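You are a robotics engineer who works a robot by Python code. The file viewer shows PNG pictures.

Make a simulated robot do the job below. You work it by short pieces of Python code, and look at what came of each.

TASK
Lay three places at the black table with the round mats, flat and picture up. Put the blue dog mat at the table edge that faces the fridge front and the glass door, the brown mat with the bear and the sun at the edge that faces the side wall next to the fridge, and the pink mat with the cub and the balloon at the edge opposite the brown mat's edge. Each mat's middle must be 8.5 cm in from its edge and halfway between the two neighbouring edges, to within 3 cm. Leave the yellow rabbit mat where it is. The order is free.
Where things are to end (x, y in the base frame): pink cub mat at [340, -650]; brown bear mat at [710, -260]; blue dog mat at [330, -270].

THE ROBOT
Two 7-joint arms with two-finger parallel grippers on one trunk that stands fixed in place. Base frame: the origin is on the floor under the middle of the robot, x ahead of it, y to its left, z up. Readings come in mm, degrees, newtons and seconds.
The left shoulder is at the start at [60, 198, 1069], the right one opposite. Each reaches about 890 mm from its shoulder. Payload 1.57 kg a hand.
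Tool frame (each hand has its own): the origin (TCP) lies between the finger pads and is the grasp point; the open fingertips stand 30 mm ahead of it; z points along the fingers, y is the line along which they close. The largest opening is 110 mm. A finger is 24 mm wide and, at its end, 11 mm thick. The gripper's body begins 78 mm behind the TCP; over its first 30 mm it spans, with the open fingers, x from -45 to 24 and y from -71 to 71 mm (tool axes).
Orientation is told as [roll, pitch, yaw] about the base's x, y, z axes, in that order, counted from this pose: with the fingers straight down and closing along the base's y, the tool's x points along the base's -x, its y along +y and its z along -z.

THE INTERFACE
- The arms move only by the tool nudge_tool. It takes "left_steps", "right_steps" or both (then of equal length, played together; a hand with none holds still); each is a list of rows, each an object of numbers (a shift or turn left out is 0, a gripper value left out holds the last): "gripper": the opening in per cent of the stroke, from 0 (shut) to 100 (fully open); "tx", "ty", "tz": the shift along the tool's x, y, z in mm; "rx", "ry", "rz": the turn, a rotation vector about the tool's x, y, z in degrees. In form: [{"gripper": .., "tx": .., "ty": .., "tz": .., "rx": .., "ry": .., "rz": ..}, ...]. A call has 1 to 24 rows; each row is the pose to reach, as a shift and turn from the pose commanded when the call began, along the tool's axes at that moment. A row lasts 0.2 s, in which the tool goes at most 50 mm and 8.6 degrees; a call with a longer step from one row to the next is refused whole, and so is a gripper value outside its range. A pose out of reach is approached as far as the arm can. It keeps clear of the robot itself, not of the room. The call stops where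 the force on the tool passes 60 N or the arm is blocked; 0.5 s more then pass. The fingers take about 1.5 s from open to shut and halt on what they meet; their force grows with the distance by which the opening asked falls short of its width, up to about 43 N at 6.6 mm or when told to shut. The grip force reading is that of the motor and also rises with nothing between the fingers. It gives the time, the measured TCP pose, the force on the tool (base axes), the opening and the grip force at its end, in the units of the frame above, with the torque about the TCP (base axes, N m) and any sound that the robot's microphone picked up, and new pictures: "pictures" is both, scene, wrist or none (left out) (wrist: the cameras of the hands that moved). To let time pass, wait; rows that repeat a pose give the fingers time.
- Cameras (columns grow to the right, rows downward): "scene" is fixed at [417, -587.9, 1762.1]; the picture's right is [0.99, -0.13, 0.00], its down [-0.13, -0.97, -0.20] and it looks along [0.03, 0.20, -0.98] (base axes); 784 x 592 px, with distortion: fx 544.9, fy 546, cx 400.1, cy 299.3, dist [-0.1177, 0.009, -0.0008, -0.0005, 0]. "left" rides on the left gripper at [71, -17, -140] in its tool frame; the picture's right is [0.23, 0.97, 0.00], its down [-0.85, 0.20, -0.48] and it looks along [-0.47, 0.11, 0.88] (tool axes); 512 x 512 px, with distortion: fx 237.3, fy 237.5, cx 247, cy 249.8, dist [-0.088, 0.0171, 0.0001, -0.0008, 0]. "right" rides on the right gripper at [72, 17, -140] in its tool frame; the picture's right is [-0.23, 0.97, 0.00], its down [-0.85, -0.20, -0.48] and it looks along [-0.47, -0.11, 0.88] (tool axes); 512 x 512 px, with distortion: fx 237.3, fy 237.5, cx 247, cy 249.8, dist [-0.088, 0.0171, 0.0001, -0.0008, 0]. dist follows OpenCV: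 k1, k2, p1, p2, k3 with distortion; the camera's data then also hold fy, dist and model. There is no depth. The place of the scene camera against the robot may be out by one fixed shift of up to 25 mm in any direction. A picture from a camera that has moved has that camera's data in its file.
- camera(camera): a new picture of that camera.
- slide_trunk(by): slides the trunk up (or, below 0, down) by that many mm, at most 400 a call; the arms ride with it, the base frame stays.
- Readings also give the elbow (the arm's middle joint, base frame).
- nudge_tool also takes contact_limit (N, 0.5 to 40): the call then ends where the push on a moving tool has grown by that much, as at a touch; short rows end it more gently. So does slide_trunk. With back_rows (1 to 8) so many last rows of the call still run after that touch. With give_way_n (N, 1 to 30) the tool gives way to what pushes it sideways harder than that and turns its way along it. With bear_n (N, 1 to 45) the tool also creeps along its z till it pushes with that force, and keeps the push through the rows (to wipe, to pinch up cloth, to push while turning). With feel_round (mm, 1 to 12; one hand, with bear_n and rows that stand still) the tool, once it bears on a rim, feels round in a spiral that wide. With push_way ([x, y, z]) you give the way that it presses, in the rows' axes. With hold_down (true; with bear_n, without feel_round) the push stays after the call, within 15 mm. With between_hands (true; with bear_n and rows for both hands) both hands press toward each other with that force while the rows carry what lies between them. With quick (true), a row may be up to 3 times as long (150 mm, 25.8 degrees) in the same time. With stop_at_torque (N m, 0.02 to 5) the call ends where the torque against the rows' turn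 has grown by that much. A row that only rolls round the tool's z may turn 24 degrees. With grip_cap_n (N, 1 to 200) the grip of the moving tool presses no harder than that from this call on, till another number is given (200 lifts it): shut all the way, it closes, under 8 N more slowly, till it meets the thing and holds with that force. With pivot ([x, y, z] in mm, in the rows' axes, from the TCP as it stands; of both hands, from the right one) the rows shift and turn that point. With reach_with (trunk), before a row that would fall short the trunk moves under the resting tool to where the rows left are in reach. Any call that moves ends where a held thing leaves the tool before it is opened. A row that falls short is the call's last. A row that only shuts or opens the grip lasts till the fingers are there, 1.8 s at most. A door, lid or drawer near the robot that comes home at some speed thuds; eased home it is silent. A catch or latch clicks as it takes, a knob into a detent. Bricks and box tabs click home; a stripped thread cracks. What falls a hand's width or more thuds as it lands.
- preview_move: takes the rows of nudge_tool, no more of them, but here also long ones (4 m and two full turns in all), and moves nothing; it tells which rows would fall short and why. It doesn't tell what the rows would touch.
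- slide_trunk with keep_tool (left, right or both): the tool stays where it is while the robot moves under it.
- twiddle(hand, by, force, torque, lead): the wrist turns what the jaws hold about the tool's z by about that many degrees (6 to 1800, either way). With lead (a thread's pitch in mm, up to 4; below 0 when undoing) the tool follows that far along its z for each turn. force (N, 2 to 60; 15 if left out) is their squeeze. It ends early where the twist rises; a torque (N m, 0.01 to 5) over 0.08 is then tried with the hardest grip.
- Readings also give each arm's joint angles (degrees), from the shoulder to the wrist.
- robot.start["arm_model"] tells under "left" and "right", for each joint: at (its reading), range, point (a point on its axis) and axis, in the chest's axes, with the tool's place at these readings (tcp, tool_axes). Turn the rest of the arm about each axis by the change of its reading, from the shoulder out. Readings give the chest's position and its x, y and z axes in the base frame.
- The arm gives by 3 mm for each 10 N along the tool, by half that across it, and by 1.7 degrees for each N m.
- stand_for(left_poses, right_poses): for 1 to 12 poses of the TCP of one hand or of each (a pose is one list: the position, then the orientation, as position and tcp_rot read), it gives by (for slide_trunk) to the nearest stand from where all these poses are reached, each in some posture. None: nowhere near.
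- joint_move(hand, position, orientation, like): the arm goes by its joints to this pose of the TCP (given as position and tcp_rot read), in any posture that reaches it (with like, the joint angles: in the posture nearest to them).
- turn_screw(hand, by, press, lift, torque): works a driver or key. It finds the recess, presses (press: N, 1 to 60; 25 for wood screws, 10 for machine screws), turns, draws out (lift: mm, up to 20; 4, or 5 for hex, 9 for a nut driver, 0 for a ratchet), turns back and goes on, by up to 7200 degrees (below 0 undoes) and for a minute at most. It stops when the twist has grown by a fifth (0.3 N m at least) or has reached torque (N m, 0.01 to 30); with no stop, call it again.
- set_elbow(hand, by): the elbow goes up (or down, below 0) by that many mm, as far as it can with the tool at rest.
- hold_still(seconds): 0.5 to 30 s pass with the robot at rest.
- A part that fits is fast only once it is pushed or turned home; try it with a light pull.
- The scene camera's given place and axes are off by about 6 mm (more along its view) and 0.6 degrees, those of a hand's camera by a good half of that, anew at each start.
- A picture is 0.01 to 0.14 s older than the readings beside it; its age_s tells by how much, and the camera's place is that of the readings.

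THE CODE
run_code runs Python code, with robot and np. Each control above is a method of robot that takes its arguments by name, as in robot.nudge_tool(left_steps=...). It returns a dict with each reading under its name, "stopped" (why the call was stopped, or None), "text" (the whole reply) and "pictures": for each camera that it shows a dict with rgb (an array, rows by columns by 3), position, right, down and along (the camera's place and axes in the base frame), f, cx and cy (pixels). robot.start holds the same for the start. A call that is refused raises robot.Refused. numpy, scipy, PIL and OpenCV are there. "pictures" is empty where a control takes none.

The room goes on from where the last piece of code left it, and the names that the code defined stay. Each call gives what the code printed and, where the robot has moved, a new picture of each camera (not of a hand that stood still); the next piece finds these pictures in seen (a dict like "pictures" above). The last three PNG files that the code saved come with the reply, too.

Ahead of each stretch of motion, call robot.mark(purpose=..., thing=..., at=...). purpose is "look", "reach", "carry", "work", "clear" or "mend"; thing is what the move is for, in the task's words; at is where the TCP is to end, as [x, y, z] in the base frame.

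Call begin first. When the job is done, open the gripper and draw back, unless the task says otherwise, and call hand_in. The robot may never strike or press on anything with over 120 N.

Request:
begin()

```text
The code runs in /workdir/runs/start0.
clock: 0.0
left_position: [459.8, -42.5, 967.2]
left_tcp_rot: [0.0, 0.1, 0.0]
left_wrist_force: [0.0, 0.1, -0.3]
left_ft_torque: [0.01, -0.02, 0.01]
left_grip_width: 110.0
left_gripper_force: 0.0
left_joint angles: [-44.9, 34.7, -13.8, 95.4, -10.1, 62.1, 38.4]
left_elbow: [211.7, 152.7, 1332.9]
right_position: [186.1, -578.6, 985.1]
right_tcp_rot: [0.1, 0.1, 0.0]
right_wrist_force: [0.0, 0.3, -0.8]
right_ft_torque: [0.03, 0.03, 0.02]
right_grip_width: 110.0
right_gripper_force: 0.0
right_joint angles: [57.3, -8.7, -8.9, 109.6, -10.6, 60.8, -62.6]
right_elbow: [51.9, -299.1, 1363.0]
trunk travel left (down, up): [-517.0, 73.0]
chest position: [0.9, -2.5, 1067.9]
chest axes: [[1.0, -0.0002, -0.0009], [0.0002, 1.0, 0.0013], [0.0009, -0.0013, 1.0]]
at 0 s; pictures: scene, right, left
```

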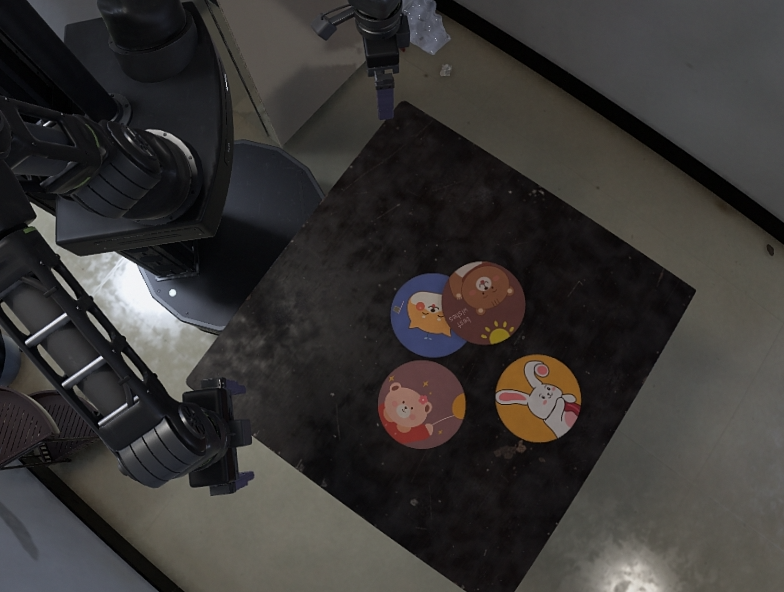

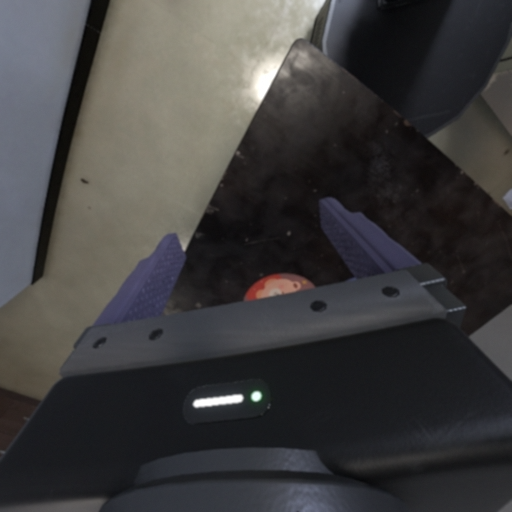

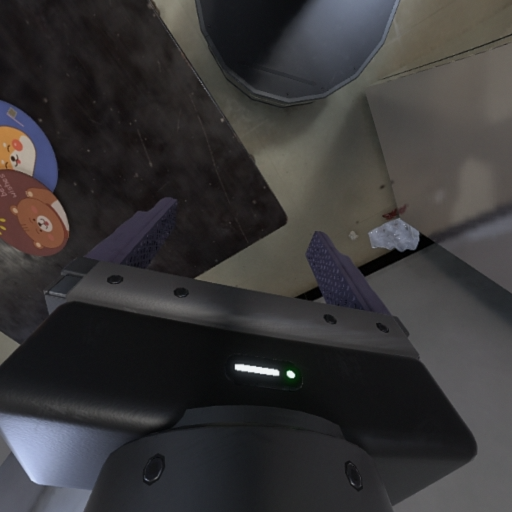

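```python
import cv2, json
from PIL import Image
s=robot.start
for k,v in s.items():
    if k not in('pictures','text'): print(k,v)
for k,p in s['pictures'].items():
    print(k,{a:b for a,b in p.items() if a!='rgb'})
P=s['pictures']
Image.fromarray(P['scene']['rgb']).resize((1568,1184),Image.LANCZOS).save('a.png')
Image.fromarray(P['scene']['rgb'][240:470,360:600]).resize((1200,1150),Image.LANCZOS).save('b.png')
Image.fromarray(P['left']['rgb']).resize((1280,1280),Image.LANCZOS).save('c.png')
```

```text
stopped None
clock 0.0
left_position [459.8, -42.5, 967.2]
left_tcp_rot [0.0, 0.1, 0.0]
left_wrist_force [0.0, 0.1, -0.3]
left_ft_torque [0.01, -0.02, 0.01]
left_grip_width 110.0
left_gripper_force 0.0
left_joint angles [-44.9, 34.7, -13.8, 95.4, -10.1, 62.1, 38.4]
left_elbow [211.7, 152.7, 1332.9]
right_position [186.1, -578.6, 985.1]
right_tcp_rot [0.1, 0.1, 0.0]
right_wrist_force [0.0, 0.3, -0.8]
right_ft_torque [0.03, 0.03, 0.02]
right_grip_width 110.0
right_gripper_force 0.0
right_joint angles [57.3, -8.7, -8.9, 109.6, -10.6, 60.8, -62.6]
right_elbow [51.9, -299.1, 1363.0]
trunk travel left (down, up) [-517.0, 73.0]
chest position [0.9, -2.5, 1067.9]
chest axes [[1.0, -0.0002, -0.0009], [0.0002, 1.0, 0.0013], [0.0009, -0.0013, 1.0]]
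arm_model {'left': {'at': [-44.93, 34.66, -13.76, 95.42, -10.14, 62.13, 38.43], 'range': [[-129.0, 129.0], [-84.0, 118.0], [-147.0, 147.0], [2.0, 147.0], [-164.0, 164.0], [-81.0, 81.0], [-172.0, 172.0]], 'point': [[59.2, 144.7, -150.5], [59.0, 199.8, 0.0], [96.1, 191.1, 84.2], [209.3, 150.6, 266.8], [300.5, 86.3, 248.3], [458.3, -39.1, 142.1], [458.3, -39.2, 72.1]], 'axis': [[-0.0009, 0.3441, 0.9389], [0.7065, 0.6647, -0.243], [-0.4018, 0.094, -0.9109], [0.5476, 0.8219, -0.1567], [-0.6928, 0.5504, 0.466], [0.6217, 0.7833, -0.0009], [-0.0008, 0.0018, 1.0]], 'slides': [False, False, False, False, False, False, False], 'tcp': [458.5, -39.5, -100.9], 'tool_axes': [[-1.0, 0.0002, -0.0008], [0.0002, 1.0, -0.0018], [0.0008, -0.0018, -1.0]]}, 'right': {'at': [57.32, -8.66, -8.89, 109.63, -10.62, 60.8, -62.62], 'range': [[-129.0, 129.0], [-84.0, 118.0], [-147.0, 147.0], [2.0, 147.0], [-164.0, 164.0], [-81.0, 81.0], [-172.0, 172.0]], 'point': [[59.2, -142.2, -150.1], [59.0, -197.0, 0.6], [51.4, -217.2, 90.4], [48.1, -296.9, 293.9], [93.2, -398.5, 272.8], [184.7, -575.2, 162.1], [184.8, -575.3, 92.1]], 'axis': [[0.0009, 0.3417, -0.9398], [0.8415, 0.5075, 0.1853], [-0.0822, -0.2187, 0.9723], [0.914, 0.3725, 0.161], [0.4019, -0.776, -0.4861], [0.888, 0.4599, 0.0], [0.0009, -0.0017, -1.0]], 'slides': [False, False, False, False, False, False, False], 'tcp': [185.0, -575.6, -80.9], 'tool_axes': [[-1.0, 0.0, -0.0009], [0.0, 1.0, -0.0017], [0.0009, -0.0017, -1.0]]}}
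scene {'position': array([ 417. , -587.9, 1762.1]), 'right': array([ 0.9909, -0.1349,  0.    ]), 'down': array([-0.1321, -0.9701, -0.2036]), 'along': array([ 0.0275,  0.2018, -0.979 ]), 'f': 544.9, 'cx': 400.1, 'cy': 299.3, 'fy': 546.0, 'dist': array([-0.1177,  0.009 , -0.0008, -0.0005,  0.    ]), 'model': 'radial', 'age_s': 0.07}
right {'position': array([ 114.7, -561.9, 1125.5]), 'right': array([0.2276, 0.9738, 0.0018]), 'down': array([ 0.8558, -0.2009,  0.4767]), 'along': array([ 0.4646, -0.1069, -0.879 ]), 'f': 237.3, 'cx': 247.0, 'cy': 249.8, 'fy': 237.5, 'dist': array([-0.088 ,  0.0171,  0.0001, -0.0008,  0.    ]), 'model': 'radial', 'age_s': 0.022}
left {'position': array([ 388.1,  -58.3, 1106.7]), 'right': array([-2.277e-01,  9.737e-01,  4.000e-04]), 'down': array([0.8553, 0.1999, 0.478 ]), 'along': array([ 0.4653,  0.1092, -0.8784]), 'f': 237.3, 'cx': 247.0, 'cy': 249.8, 'fy': 237.5, 'dist': array([-0.088 ,  0.0171,  0.0001, -0.0008,  0.    ]), 'model': 'radial', 'age_s': 0.029}
at 0 s; pictures: a.png, b.png, c.png
```

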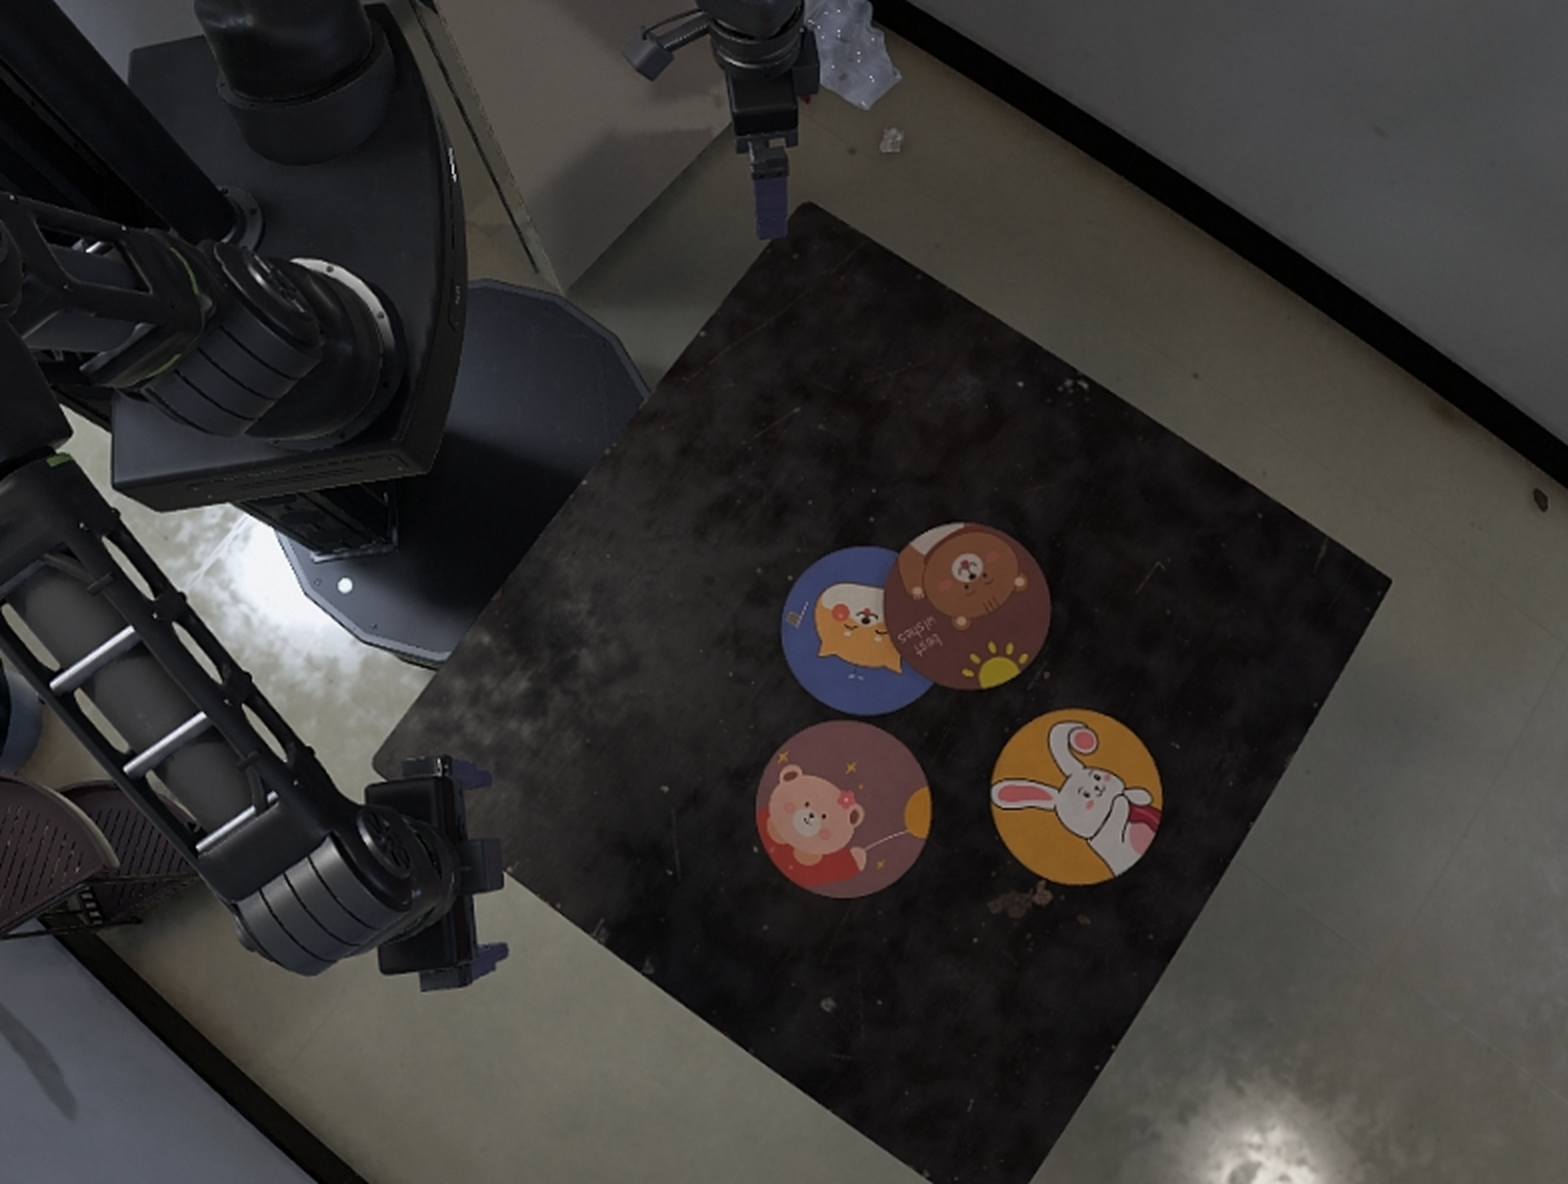

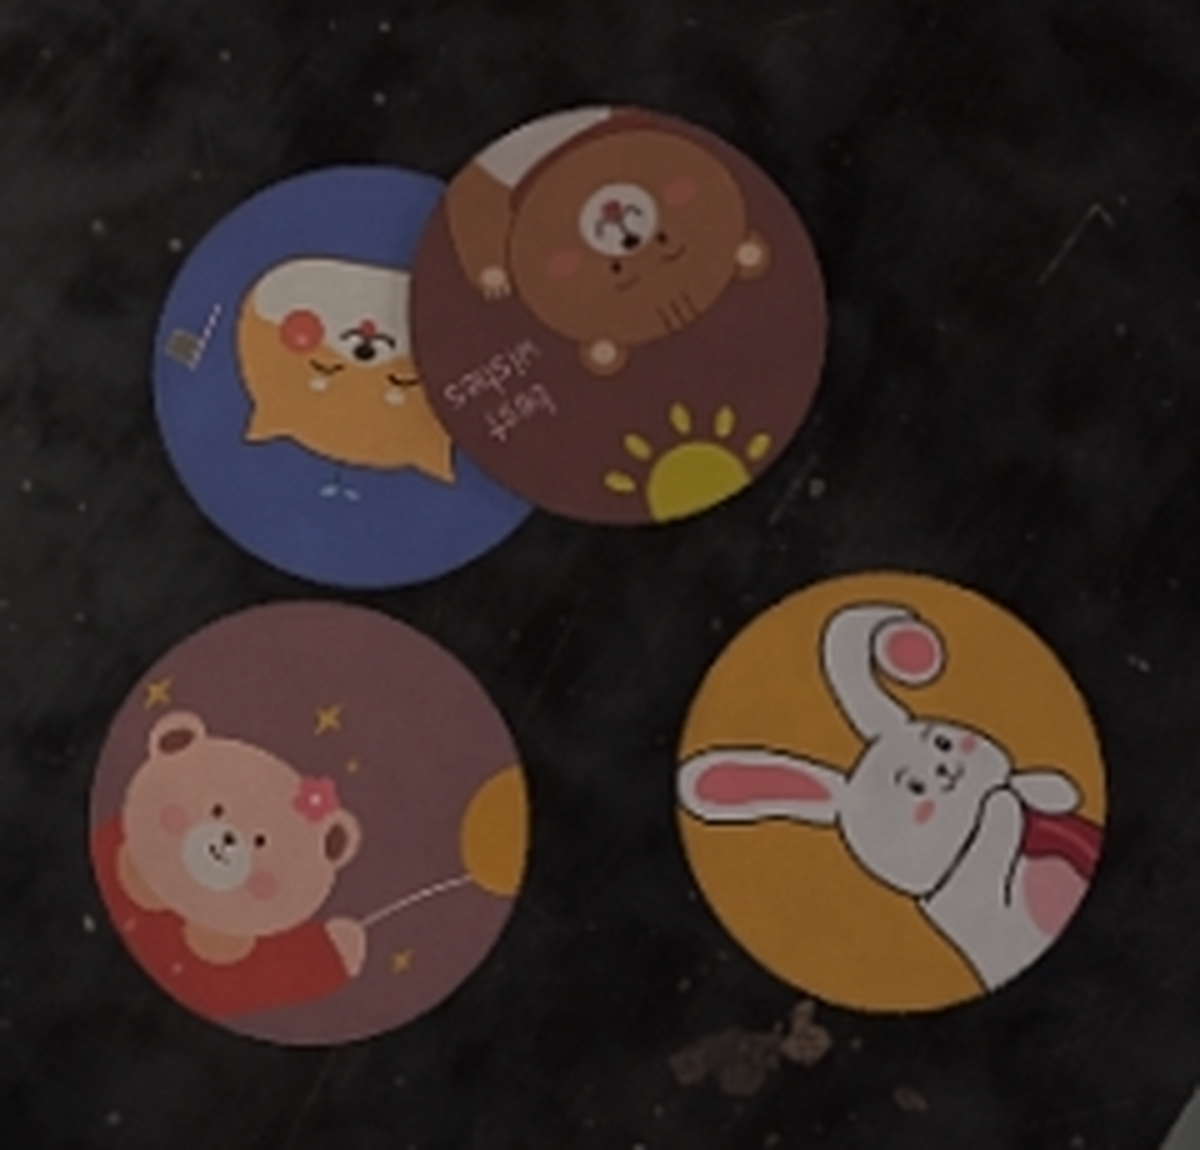

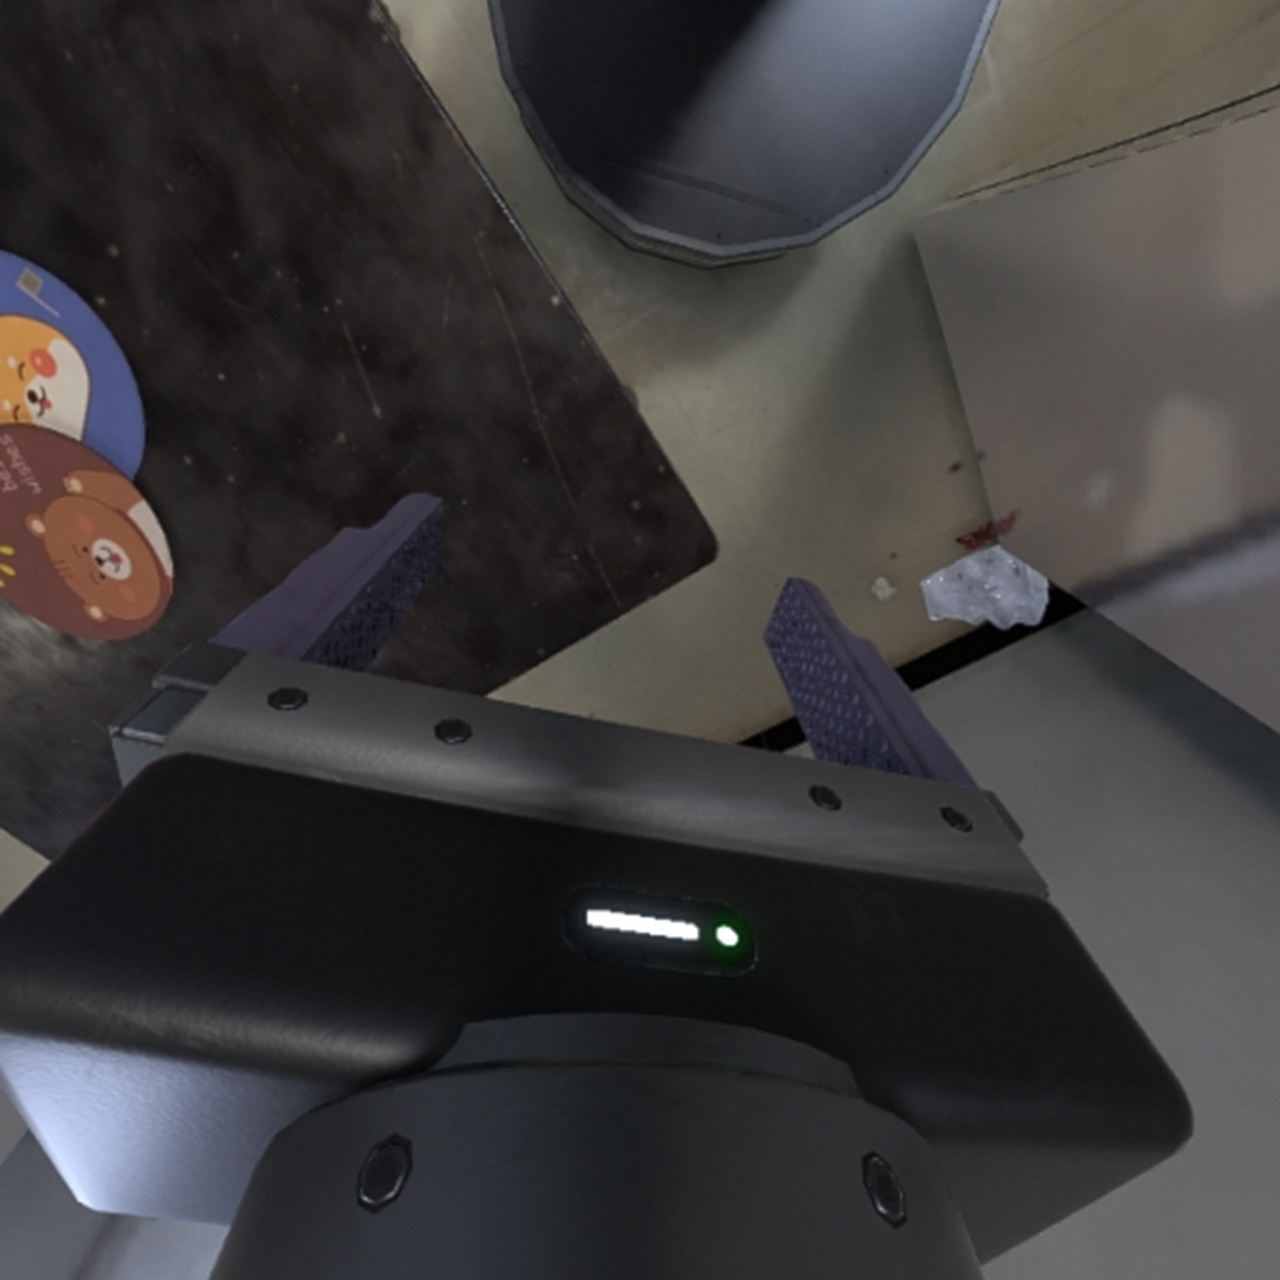

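```python
def ray(p,uv):
    K=np.array([[p['f'],0,p['cx']],[0,p.get('fy',p['f']),p['cy']],[0,0,1]])
    uv=np.array(uv,float).reshape(-1,1,2)
    n=cv2.undistortPointsIter(uv,K,np.array(p['dist']),None,None,(3,100,1e-9)).reshape(-1,2)
    d=n[:,:1]*p['right']+n[:,1:]*p['down']+p['along']
    return d/np.linalg.norm(d,axis=1,keepdims=True)
def onz(p,uv,z):
    d=ray(p,uv); t=(z-p['position'][2])/d[:,2]
    return p['position']+d*t[:,None]
def proj(p,X):
    X=np.array(X,float).reshape(-1,3)-p['position']
    c=np.stack([X@p['right'],X@p['down'],X@p['along']],1)
    x=c[:,0]/c[:,2];y=c[:,1]/c[:,2];r2=x*x+y*y
    k1,k2,p1,p2,k3=p['dist']
    f=1+k1*r2+k2*r2*r2+k3*r2**3
    xd=x*f+2*p1*x*y+p2*(r2+2*x*x); yd=y*f+p1*(r2+2*y*y)+2*p2*x*y
    return np.stack([p['f']*xd+p['cx'],p['fy']*yd+p['cy']],1)
def tri(obs):
    A=np.zeros((3,3));b=np.zeros(3)
    for p,uv in obs:
        d=ray(p,uv)[0];M=np.eye(3)-np.outer(d,d);A+=M;b+=M@p['position']
    X=np.linalg.solve(A,b)
    return X,[np.linalg.norm(np.cross(X-p['position'],ray(p,uv)[0])) for p,uv in obs]
np.set_printoptions(precision=1,suppress=True)
def sc(u,v,k,o=(0,0)): return ((u+.5)/k-.5+o[0],(v+.5)/k-.5+o[1])
S,L,R=P['scene'],P['left'],P['right']
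print(tri([(S,sc(805,200,2)),(L,sc(719,553,2.5))]))
print(tri([(S,sc(372,765,2)),(R,(298,38))]))
print(tri([(S,sc(630,240,5,(360,240))),(L,sc(102,558,2.5))]))
print(tri([(S,sc(365,348,5,(360,240))),(L,sc(33,397,2.5))]))
print(tri([(S,sc(182,347,5,(360,240))),(L,sc(29,283,2.5))]))
print(tri([(S,sc(750,255,5,(360,240))),(L,sc(96,613,2.5))]))
print(tri([(S,sc(665,789,2)),(R,(289,233))]))
Image.fromarray(R['rgb'][0:340,150:512]).resize((362*4,340*4),Image.LANCZOS).save('a.png')
```

```text
(array([506.5,  33.9, 761.5]), [np.float64(0.30768201968504477), np.float64(0.30768201968524966)])
(array([  40.1, -485.5,  791.7]), [np.float64(1.765819756813194), np.float64(1.765819756813113)])
(array([ 611.8, -377.1,  741.6]), [np.float64(0.29003744055320096), np.float64(0.290037440553365)])
(array([ 505.6, -404.7,  741.6]), [np.float64(1.159810128017123), np.float64(1.1598101280171895)])
(array([ 438. , -394.6,  740.5]), [np.float64(2.6183842923128333), np.float64(2.6183842923128737)])
(array([ 657.4, -389.2,  743.1]), [np.float64(0.5178859198261905), np.float64(0.5178859198261583)])
(array([ 297.4, -534. ,  750.7]), [np.float64(5.075143311209609), np.float64(5.075143311209446)])
at 0 s; pictures: a.png
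```

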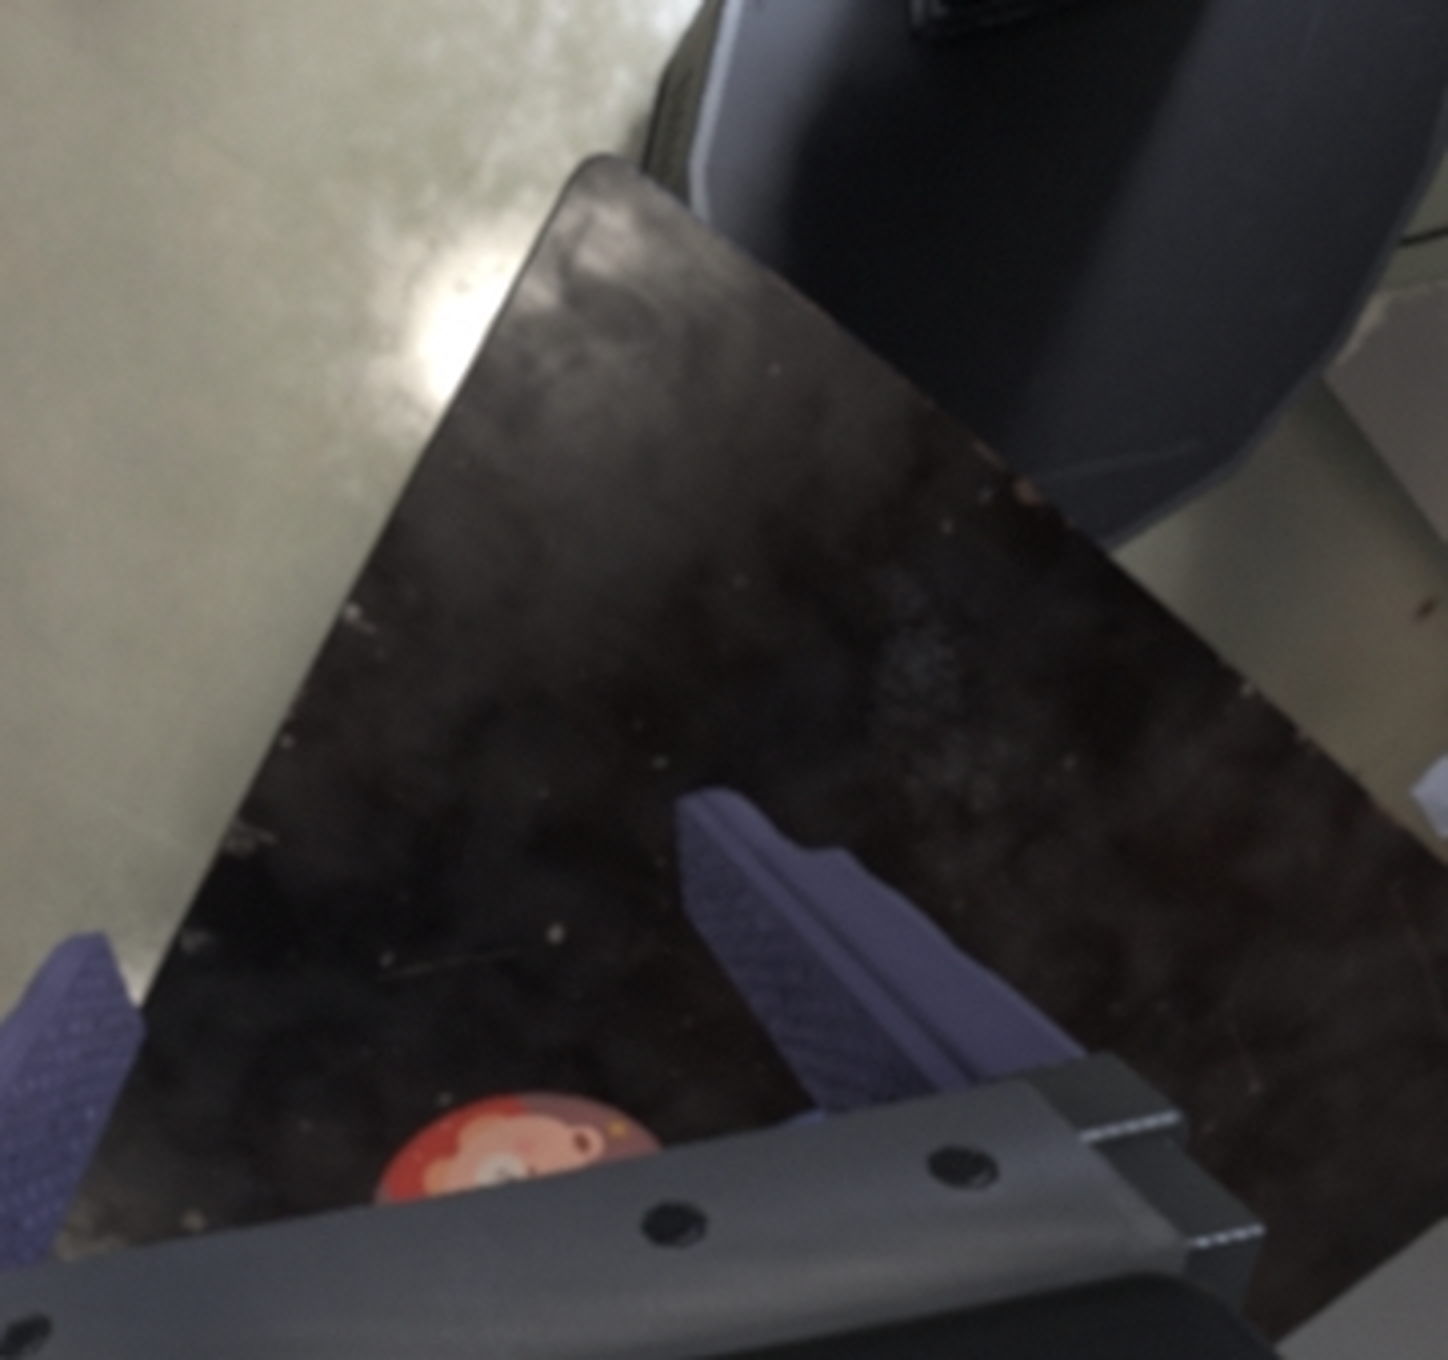

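```python
def ortho(p,z,x0=-50,x1=1150,y0=-1050,y1=150,s=1.0,gain=1):
    xs=np.arange(x0,x1,1/s);ys=np.arange(y1,y0,-1/s)
    X,Y=np.meshgrid(xs,ys)
    W=np.stack([X.ravel(),Y.ravel(),np.full(X.size,z)],1)
    uv=proj(p,W)
    d=W-p['position'];c=(d@p['along'])/np.linalg.norm(d,axis=1)
    uv[c<0.5]=-10
    uv=uv.reshape(*X.shape,2).astype(np.float32)
    im=cv2.remap(p['rgb'],uv[...,0],uv[...,1],cv2.INTER_CUBIC)
    return (255*(im/255.)**gain).astype(np.uint8)
for n,p in zip('abc',(S,L,R)):
    Image.fromarray(ortho(p,750,gain=.6)).save(n+'.png')
```

```text
at 0 s; pictures: a.png, b.png, c.png
```

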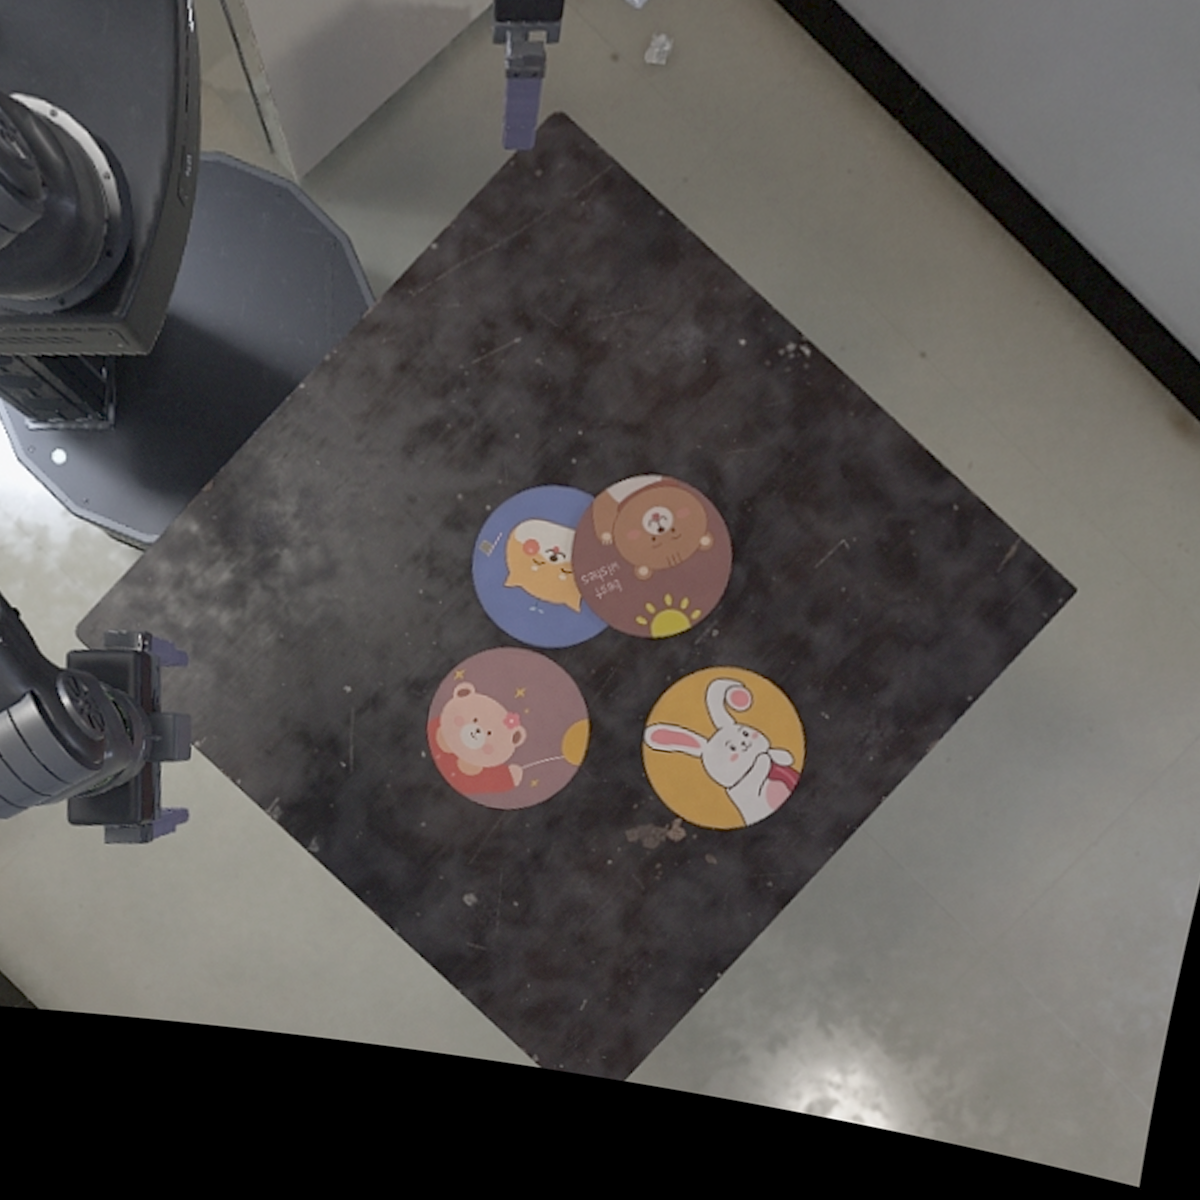

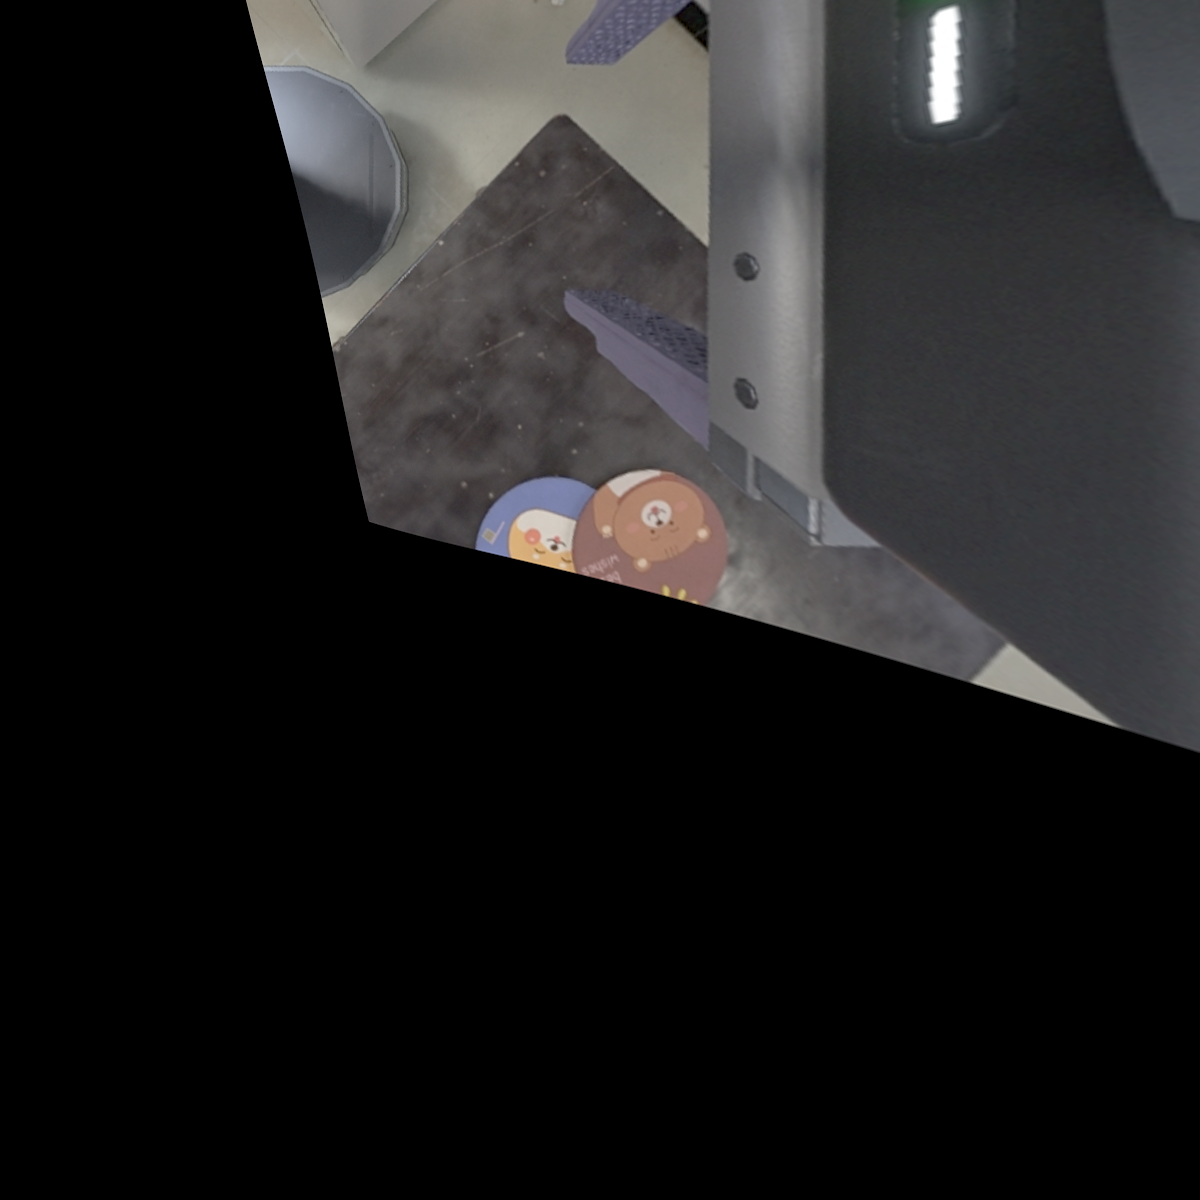

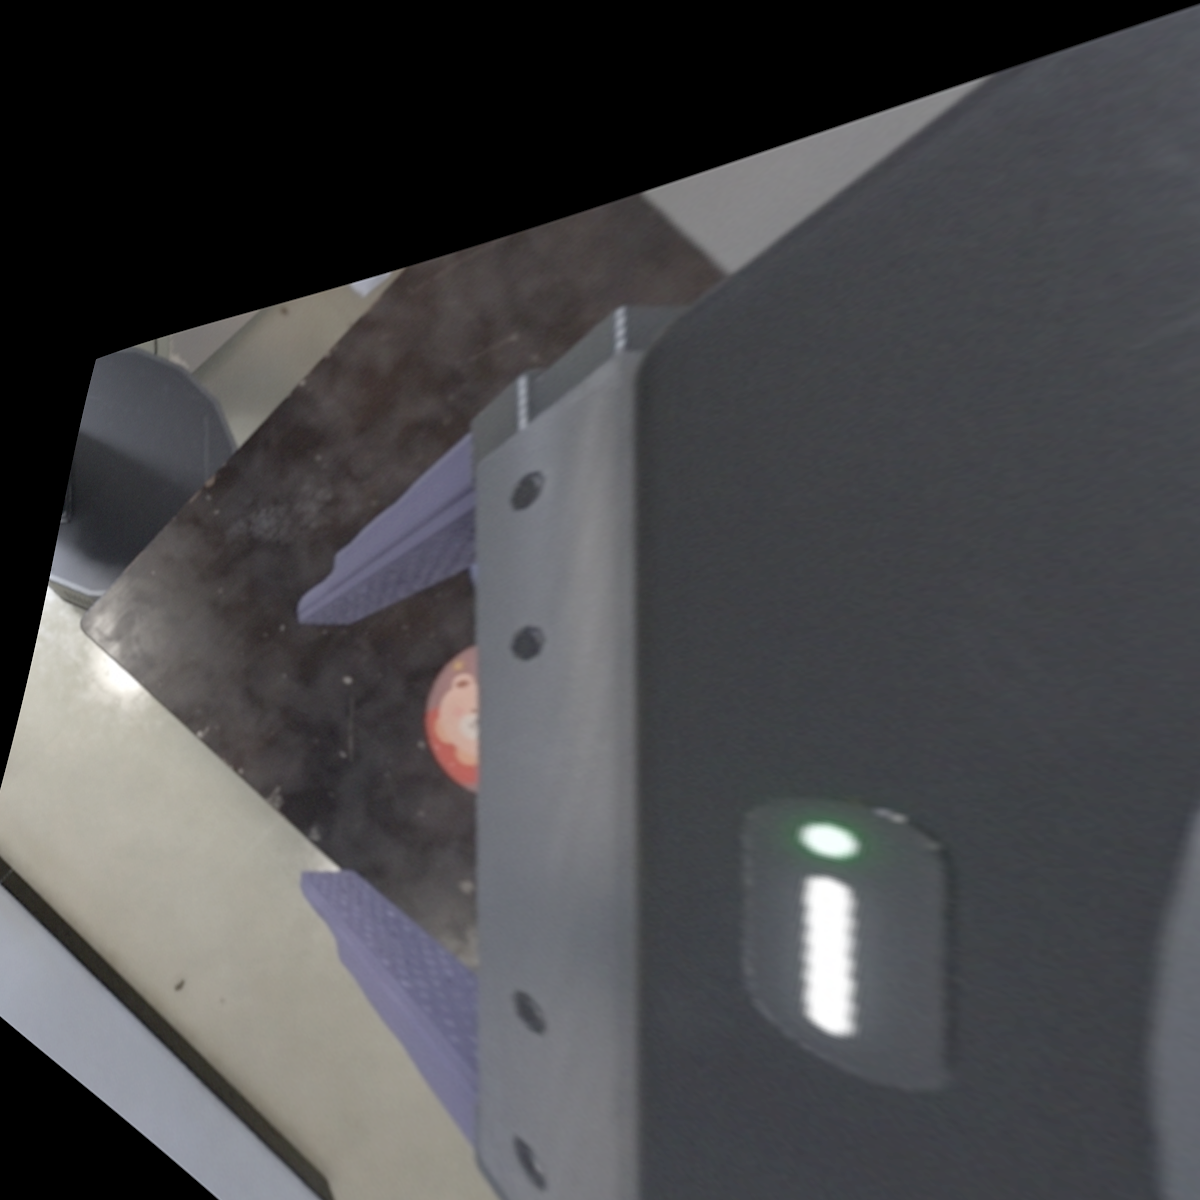

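```python
from scipy.spatial.transform import Rotation as Rot, Slerp
from scipy.optimize import least_squares
from scipy.ndimage import map_coordinates
from scipy.interpolate import PchipInterpolator
R0=np.diag([-1.,1,-1])
def Rm(rpy): return Rot.from_euler('xyz',rpy,degrees=True).as_matrix()@R0
# scene -> base correction from marks seen by hand cameras as well (ortho px at z=750)
pa=np.array([(538,173),(660,212),(434,246),(518,341),(460,496),(573,461),(554,557),(660,529),(347,689),(469,899),(208,487),(302,386),(423,754),(198,744)],float)
pb=np.array([(542,173),(660,212),(441,243),(519,337),(464,484),(574,452),(554,546),(659,521),(347,680),(466,887),(211,482),(303,382),(421,745),(202,733)],float)
o2b=lambda q:np.stack([q[:,0]-50,150-q[:,1]],1)
Msim,_=cv2.estimateAffinePartial2D(o2b(pa),o2b(pb),method=cv2.LMEDS)
corr=lambda q:Msim[:,:2]@np.array(q[:2])+Msim[:,2]
print(np.round(Msim*1000), [np.round(corr(a)-b) for a,b in zip(o2b(pa),o2b(pb))])
def fitc(p,c,z=752,r=80,w=14,it=3):
    c=np.array(c[:2],float)
    im=p['rgb'].astype(float)
    for k in range(it):
        th=np.radians(np.arange(0,360,3));rs=np.arange(r-w,r+w,.5)
        X=c[0]+np.outer(np.cos(th),rs);Y=c[1]+np.outer(np.sin(th),rs)
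        uv=proj(p,np.stack([X.ravel(),Y.ravel(),np.full(X.size,z)],1))
        v=np.stack([map_coordinates(im[...,j],[uv[:,1],uv[:,0]],order=1,cval=np.nan).reshape(X.shape) for j in range(3)],-1)
        q=v.max(-1)*2-v.min(-1)
        g=q[:,:-4]-q[:,4:]
        ok=~np.isnan(g).any(1); g=np.nan_to_num(g)
        i=g.argmax(1); ok&=g.max(1)>12
        pts=np.stack([X[np.arange(len(th)),i+2],Y[np.arange(len(th)),i+2]],1)[ok]
        f=least_squares(lambda a:np.linalg.norm(pts-a[:2],axis=1)-a[2],[*c,r],loss='cauchy',f_scale=.7)
        c=f.x[:2];r=f.x[2];w=max(4,w/2)
    return c,round(float(r),1),int((abs(f.fun)<1.2).sum())
M0={}
for n,c in dict(blue=(504,-416),brown=(602,-406),pink=(459,-578),yellow=(674,-598)).items():
    a=fitc(S,c,w=6);M0[n]=corr(a[0]);print(n,a,M0[n])
print(robot.stand_for(right_poses=[[458,-569,783,0,0,0],[340,-650,783,0,0,0],[635,-395,786,0,-22,0],[745,-257,786,0,-22,0],[504,-408,783,0,0,0],[330,-270,783,0,0,0]])['text'])
```

```text
[[ 987.    6. 8886.]
 [  -6.  987. 4902.]] [array([-2.,  2.]), array([0., 2.]), array([-4.,  1.]), array([1., 0.]), array([-3., -5.]), array([-1., -3.]), array([-0., -4.]), array([-1., -2.]), array([2., 1.]), array([2., 0.]), array([2., 3.]), array([3., 2.]), array([2., 1.]), array([-1.,  1.])]
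blue (array([ 502.7, -416.4]), 80.5, 85) [ 502.3 -409.2]
brown (array([ 600.7, -406.4]), 80.2, 87) [ 599.1 -399.9]
pink (array([ 457.7, -577.8]), 80.4, 120) [ 456.8 -568.1]
yellow (array([ 672.8, -597.5]), 80.4, 119) [ 669. -589.]
by: 0.0
at 0 s; pictures: scene
```

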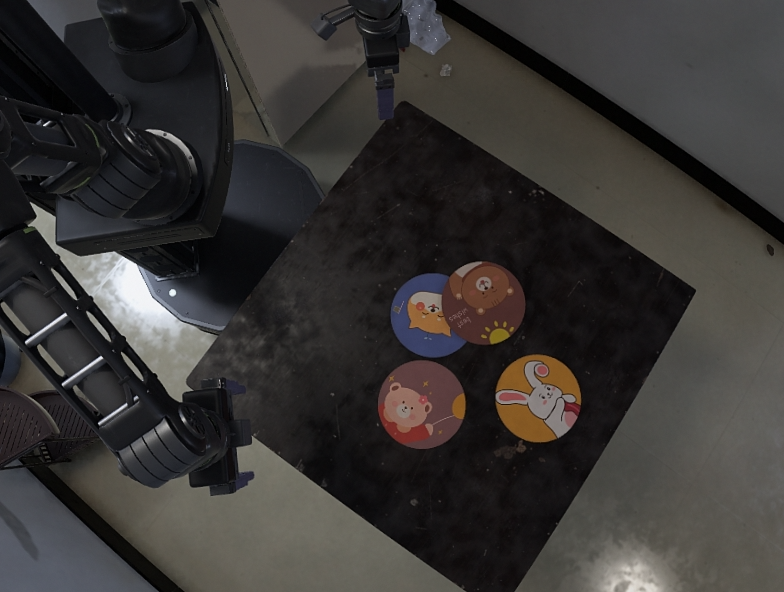

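```python
st=dict(robot.start)
def pose(h='right'): return np.array(st[h+'_position'],float),Rm(st[h+'_tcp_rot'])
def mkrows(ps,Rs=None,gs=None,h='right'):
    p0,Rc=pose(h);rows=[]
    for i,p in enumerate(ps):
        t=Rc.T@(np.array(p)-p0);r=dict(tx=float(t[0]),ty=float(t[1]),tz=float(t[2]))
        if Rs is not None:
            v=Rot.from_matrix(Rc.T@Rs[i]).as_rotvec(degrees=True);r.update(rx=float(v[0]),ry=float(v[1]),rz=float(v[2]))
        if gs is not None: r['gripper']=float(gs[i])
        rows.append(r)
    return rows
def path(ctrl,rpy=None,grip=None,step=35,n=None,h='right'):
    # Bezier curve from the present pose through control points, eased at both ends
    from math import comb
    p0,Rc=pose(h);C=np.array([p0]+[np.array(c,float) for c in ctrl]);m=len(C)-1
    u=np.linspace(0,1,400)
    B=sum(comb(m,k)*np.outer(u**k*(1-u)**(m-k),C[k]) for k in range(m+1))
    sl=np.r_[0,np.cumsum(np.linalg.norm(np.diff(B,axis=0),axis=1))]
    ang=0 if rpy is None else np.degrees(Rot.from_matrix(Rc.T@Rm(rpy)).magnitude())
    if n is None: n=int(min(24,max(3,np.ceil(max(sl[-1]/step,ang/7)*1.35))))
    t=np.arange(1,n+1)/n; e=.3*t+.7*(3*t*t-2*t**3)
    ps=np.stack([np.interp(e*sl[-1],sl,B[:,j]) for j in range(3)],1)
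    Rs=None if rpy is None else Slerp([0,1],Rot.from_matrix([Rc,Rm(rpy)]))(np.clip(e,0,1)).as_matrix()
    g0=st[h+'_grip_width']/1.1
    gs=None if grip is None else np.clip(g0+(grip-g0)*np.clip(t*1.4,0,1),0,100)
    return mkrows(ps,Rs,gs,h)
def go(rows,h='right',**k):
    r=robot.nudge_tool(**{h+'_steps':rows},**k);st.update(r)
    print({a.replace(h+'_',''):b for a,b in r.items() if a.startswith(h) or a in('stopped','clock')})
    extra=[a for a in r if a not in robot.start]
    if extra: print({a:r[a] for a in extra})
    return r
rows=path([[440,-568,930],[457,-568,803]],rpy=[0,0,0],grip=45,step=42)
print(robot.preview_move(right_steps=rows)['text'])
robot.mark(purpose='reach',thing='pink cub mat',at=[457,-568,782])
r=go(rows)
```

```text
every row is in reach
{'stopped': None, 'clock': 3.6, 'position': [456.0, -568.2, 805.4], 'tcp_rot': [0.0, -0.1, 0.0], 'wrist_force': [-1.4, -0.3, -0.2], 'ft_torque': [-0.04, 0.03, 0.01], 'grip_width': 49.5, 'gripper_force': 0.1, 'joint angles': [41.3, 36.4, -0.6, 80.1, -18.7, 51.1, -31.4], 'elbow': [219.6, -407.2, 1233.6], "right joints allow a turn about the tool's z of": [240.0, -160.0]}
{"right joints allow a turn about the tool's z of": [240.0, -160.0]}
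at 4 s; pictures: scene, right
```

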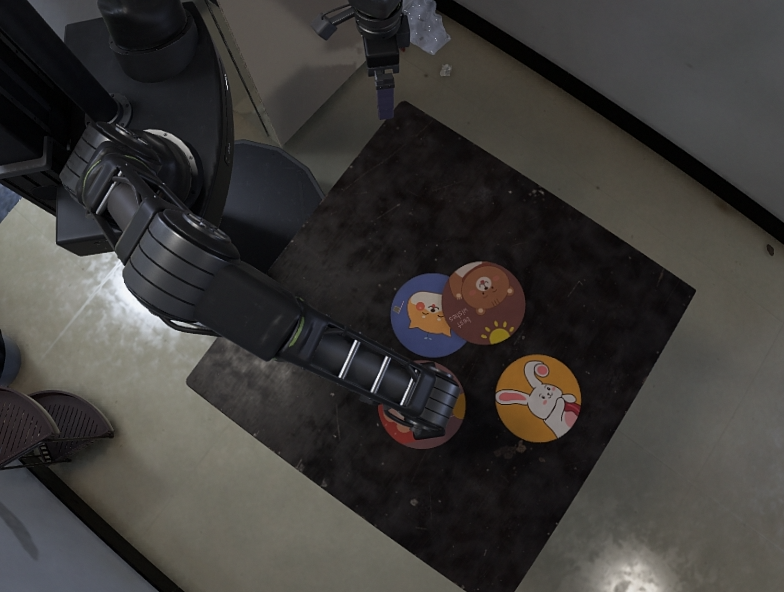

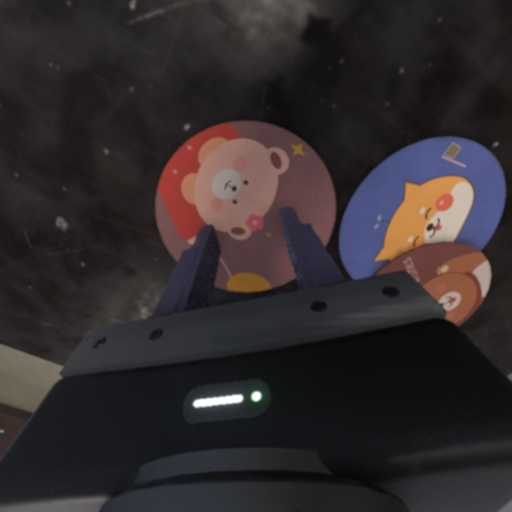

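```python
R1=seen['right'];S1=seen['scene']
print(R1['position'])
print(tri([(R1,(431,227)),(L,sc(33,397,2.5))]))
print(tri([(R1,(452,151)),(L,sc(29,283,2.5))]))
print(tri([(R1,(298,150)),(R,sc(617,1129,4,(150,0)))]))
print(tri([(R1,(132,4)),(R,sc(556,933,4,(150,0)))]))
print(tri([(R1,(106,151)),(R,sc(444,1098,4,(150,0)))]))
for z in (748,752,756): print(z,fitc(R1,(457,-568),z,w=8),fitc(R1,(502,-409),z,w=8))
Image.fromarray(R1['rgb'][100:340,140:512]).resize((372*4,240*4),Image.LANCZOS).save('a.png')
```

```text
[ 383.1 -552.1  946.2]
(array([ 505. , -399.6,  746.8]), [np.float64(0.1082963610007907), np.float64(0.10829636100095082)])
(array([ 438.4, -388.8,  746.2]), [np.float64(1.4335814181888387), np.float64(1.4335814181886717)])
(array([ 410.7, -516. ,  746.5]), [np.float64(1.0628943292846238), np.float64(1.0628943292848758)])
(array([ 297.4, -564.8,  779.8]), [np.float64(35.707970839294916), np.float64(35.70797083929485)])
(array([ 362.6, -612.4,  793.9]), [np.float64(27.78061164803535), np.float64(27.780611648035443)])
748 (array([ 458.6, -571.5]), 80.5, 99) (array([ 502.9, -410.1]), 80.5, 82)
752 (array([ 457. , -571.1]), 78.9, 99) (array([ 500.5, -413. ]), 78.9, 82)
756 (array([ 455.5, -570.7]), 77.3, 99) (array([ 498. , -415.8]), 77.3, 82)
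at 4 s; pictures: a.png
```

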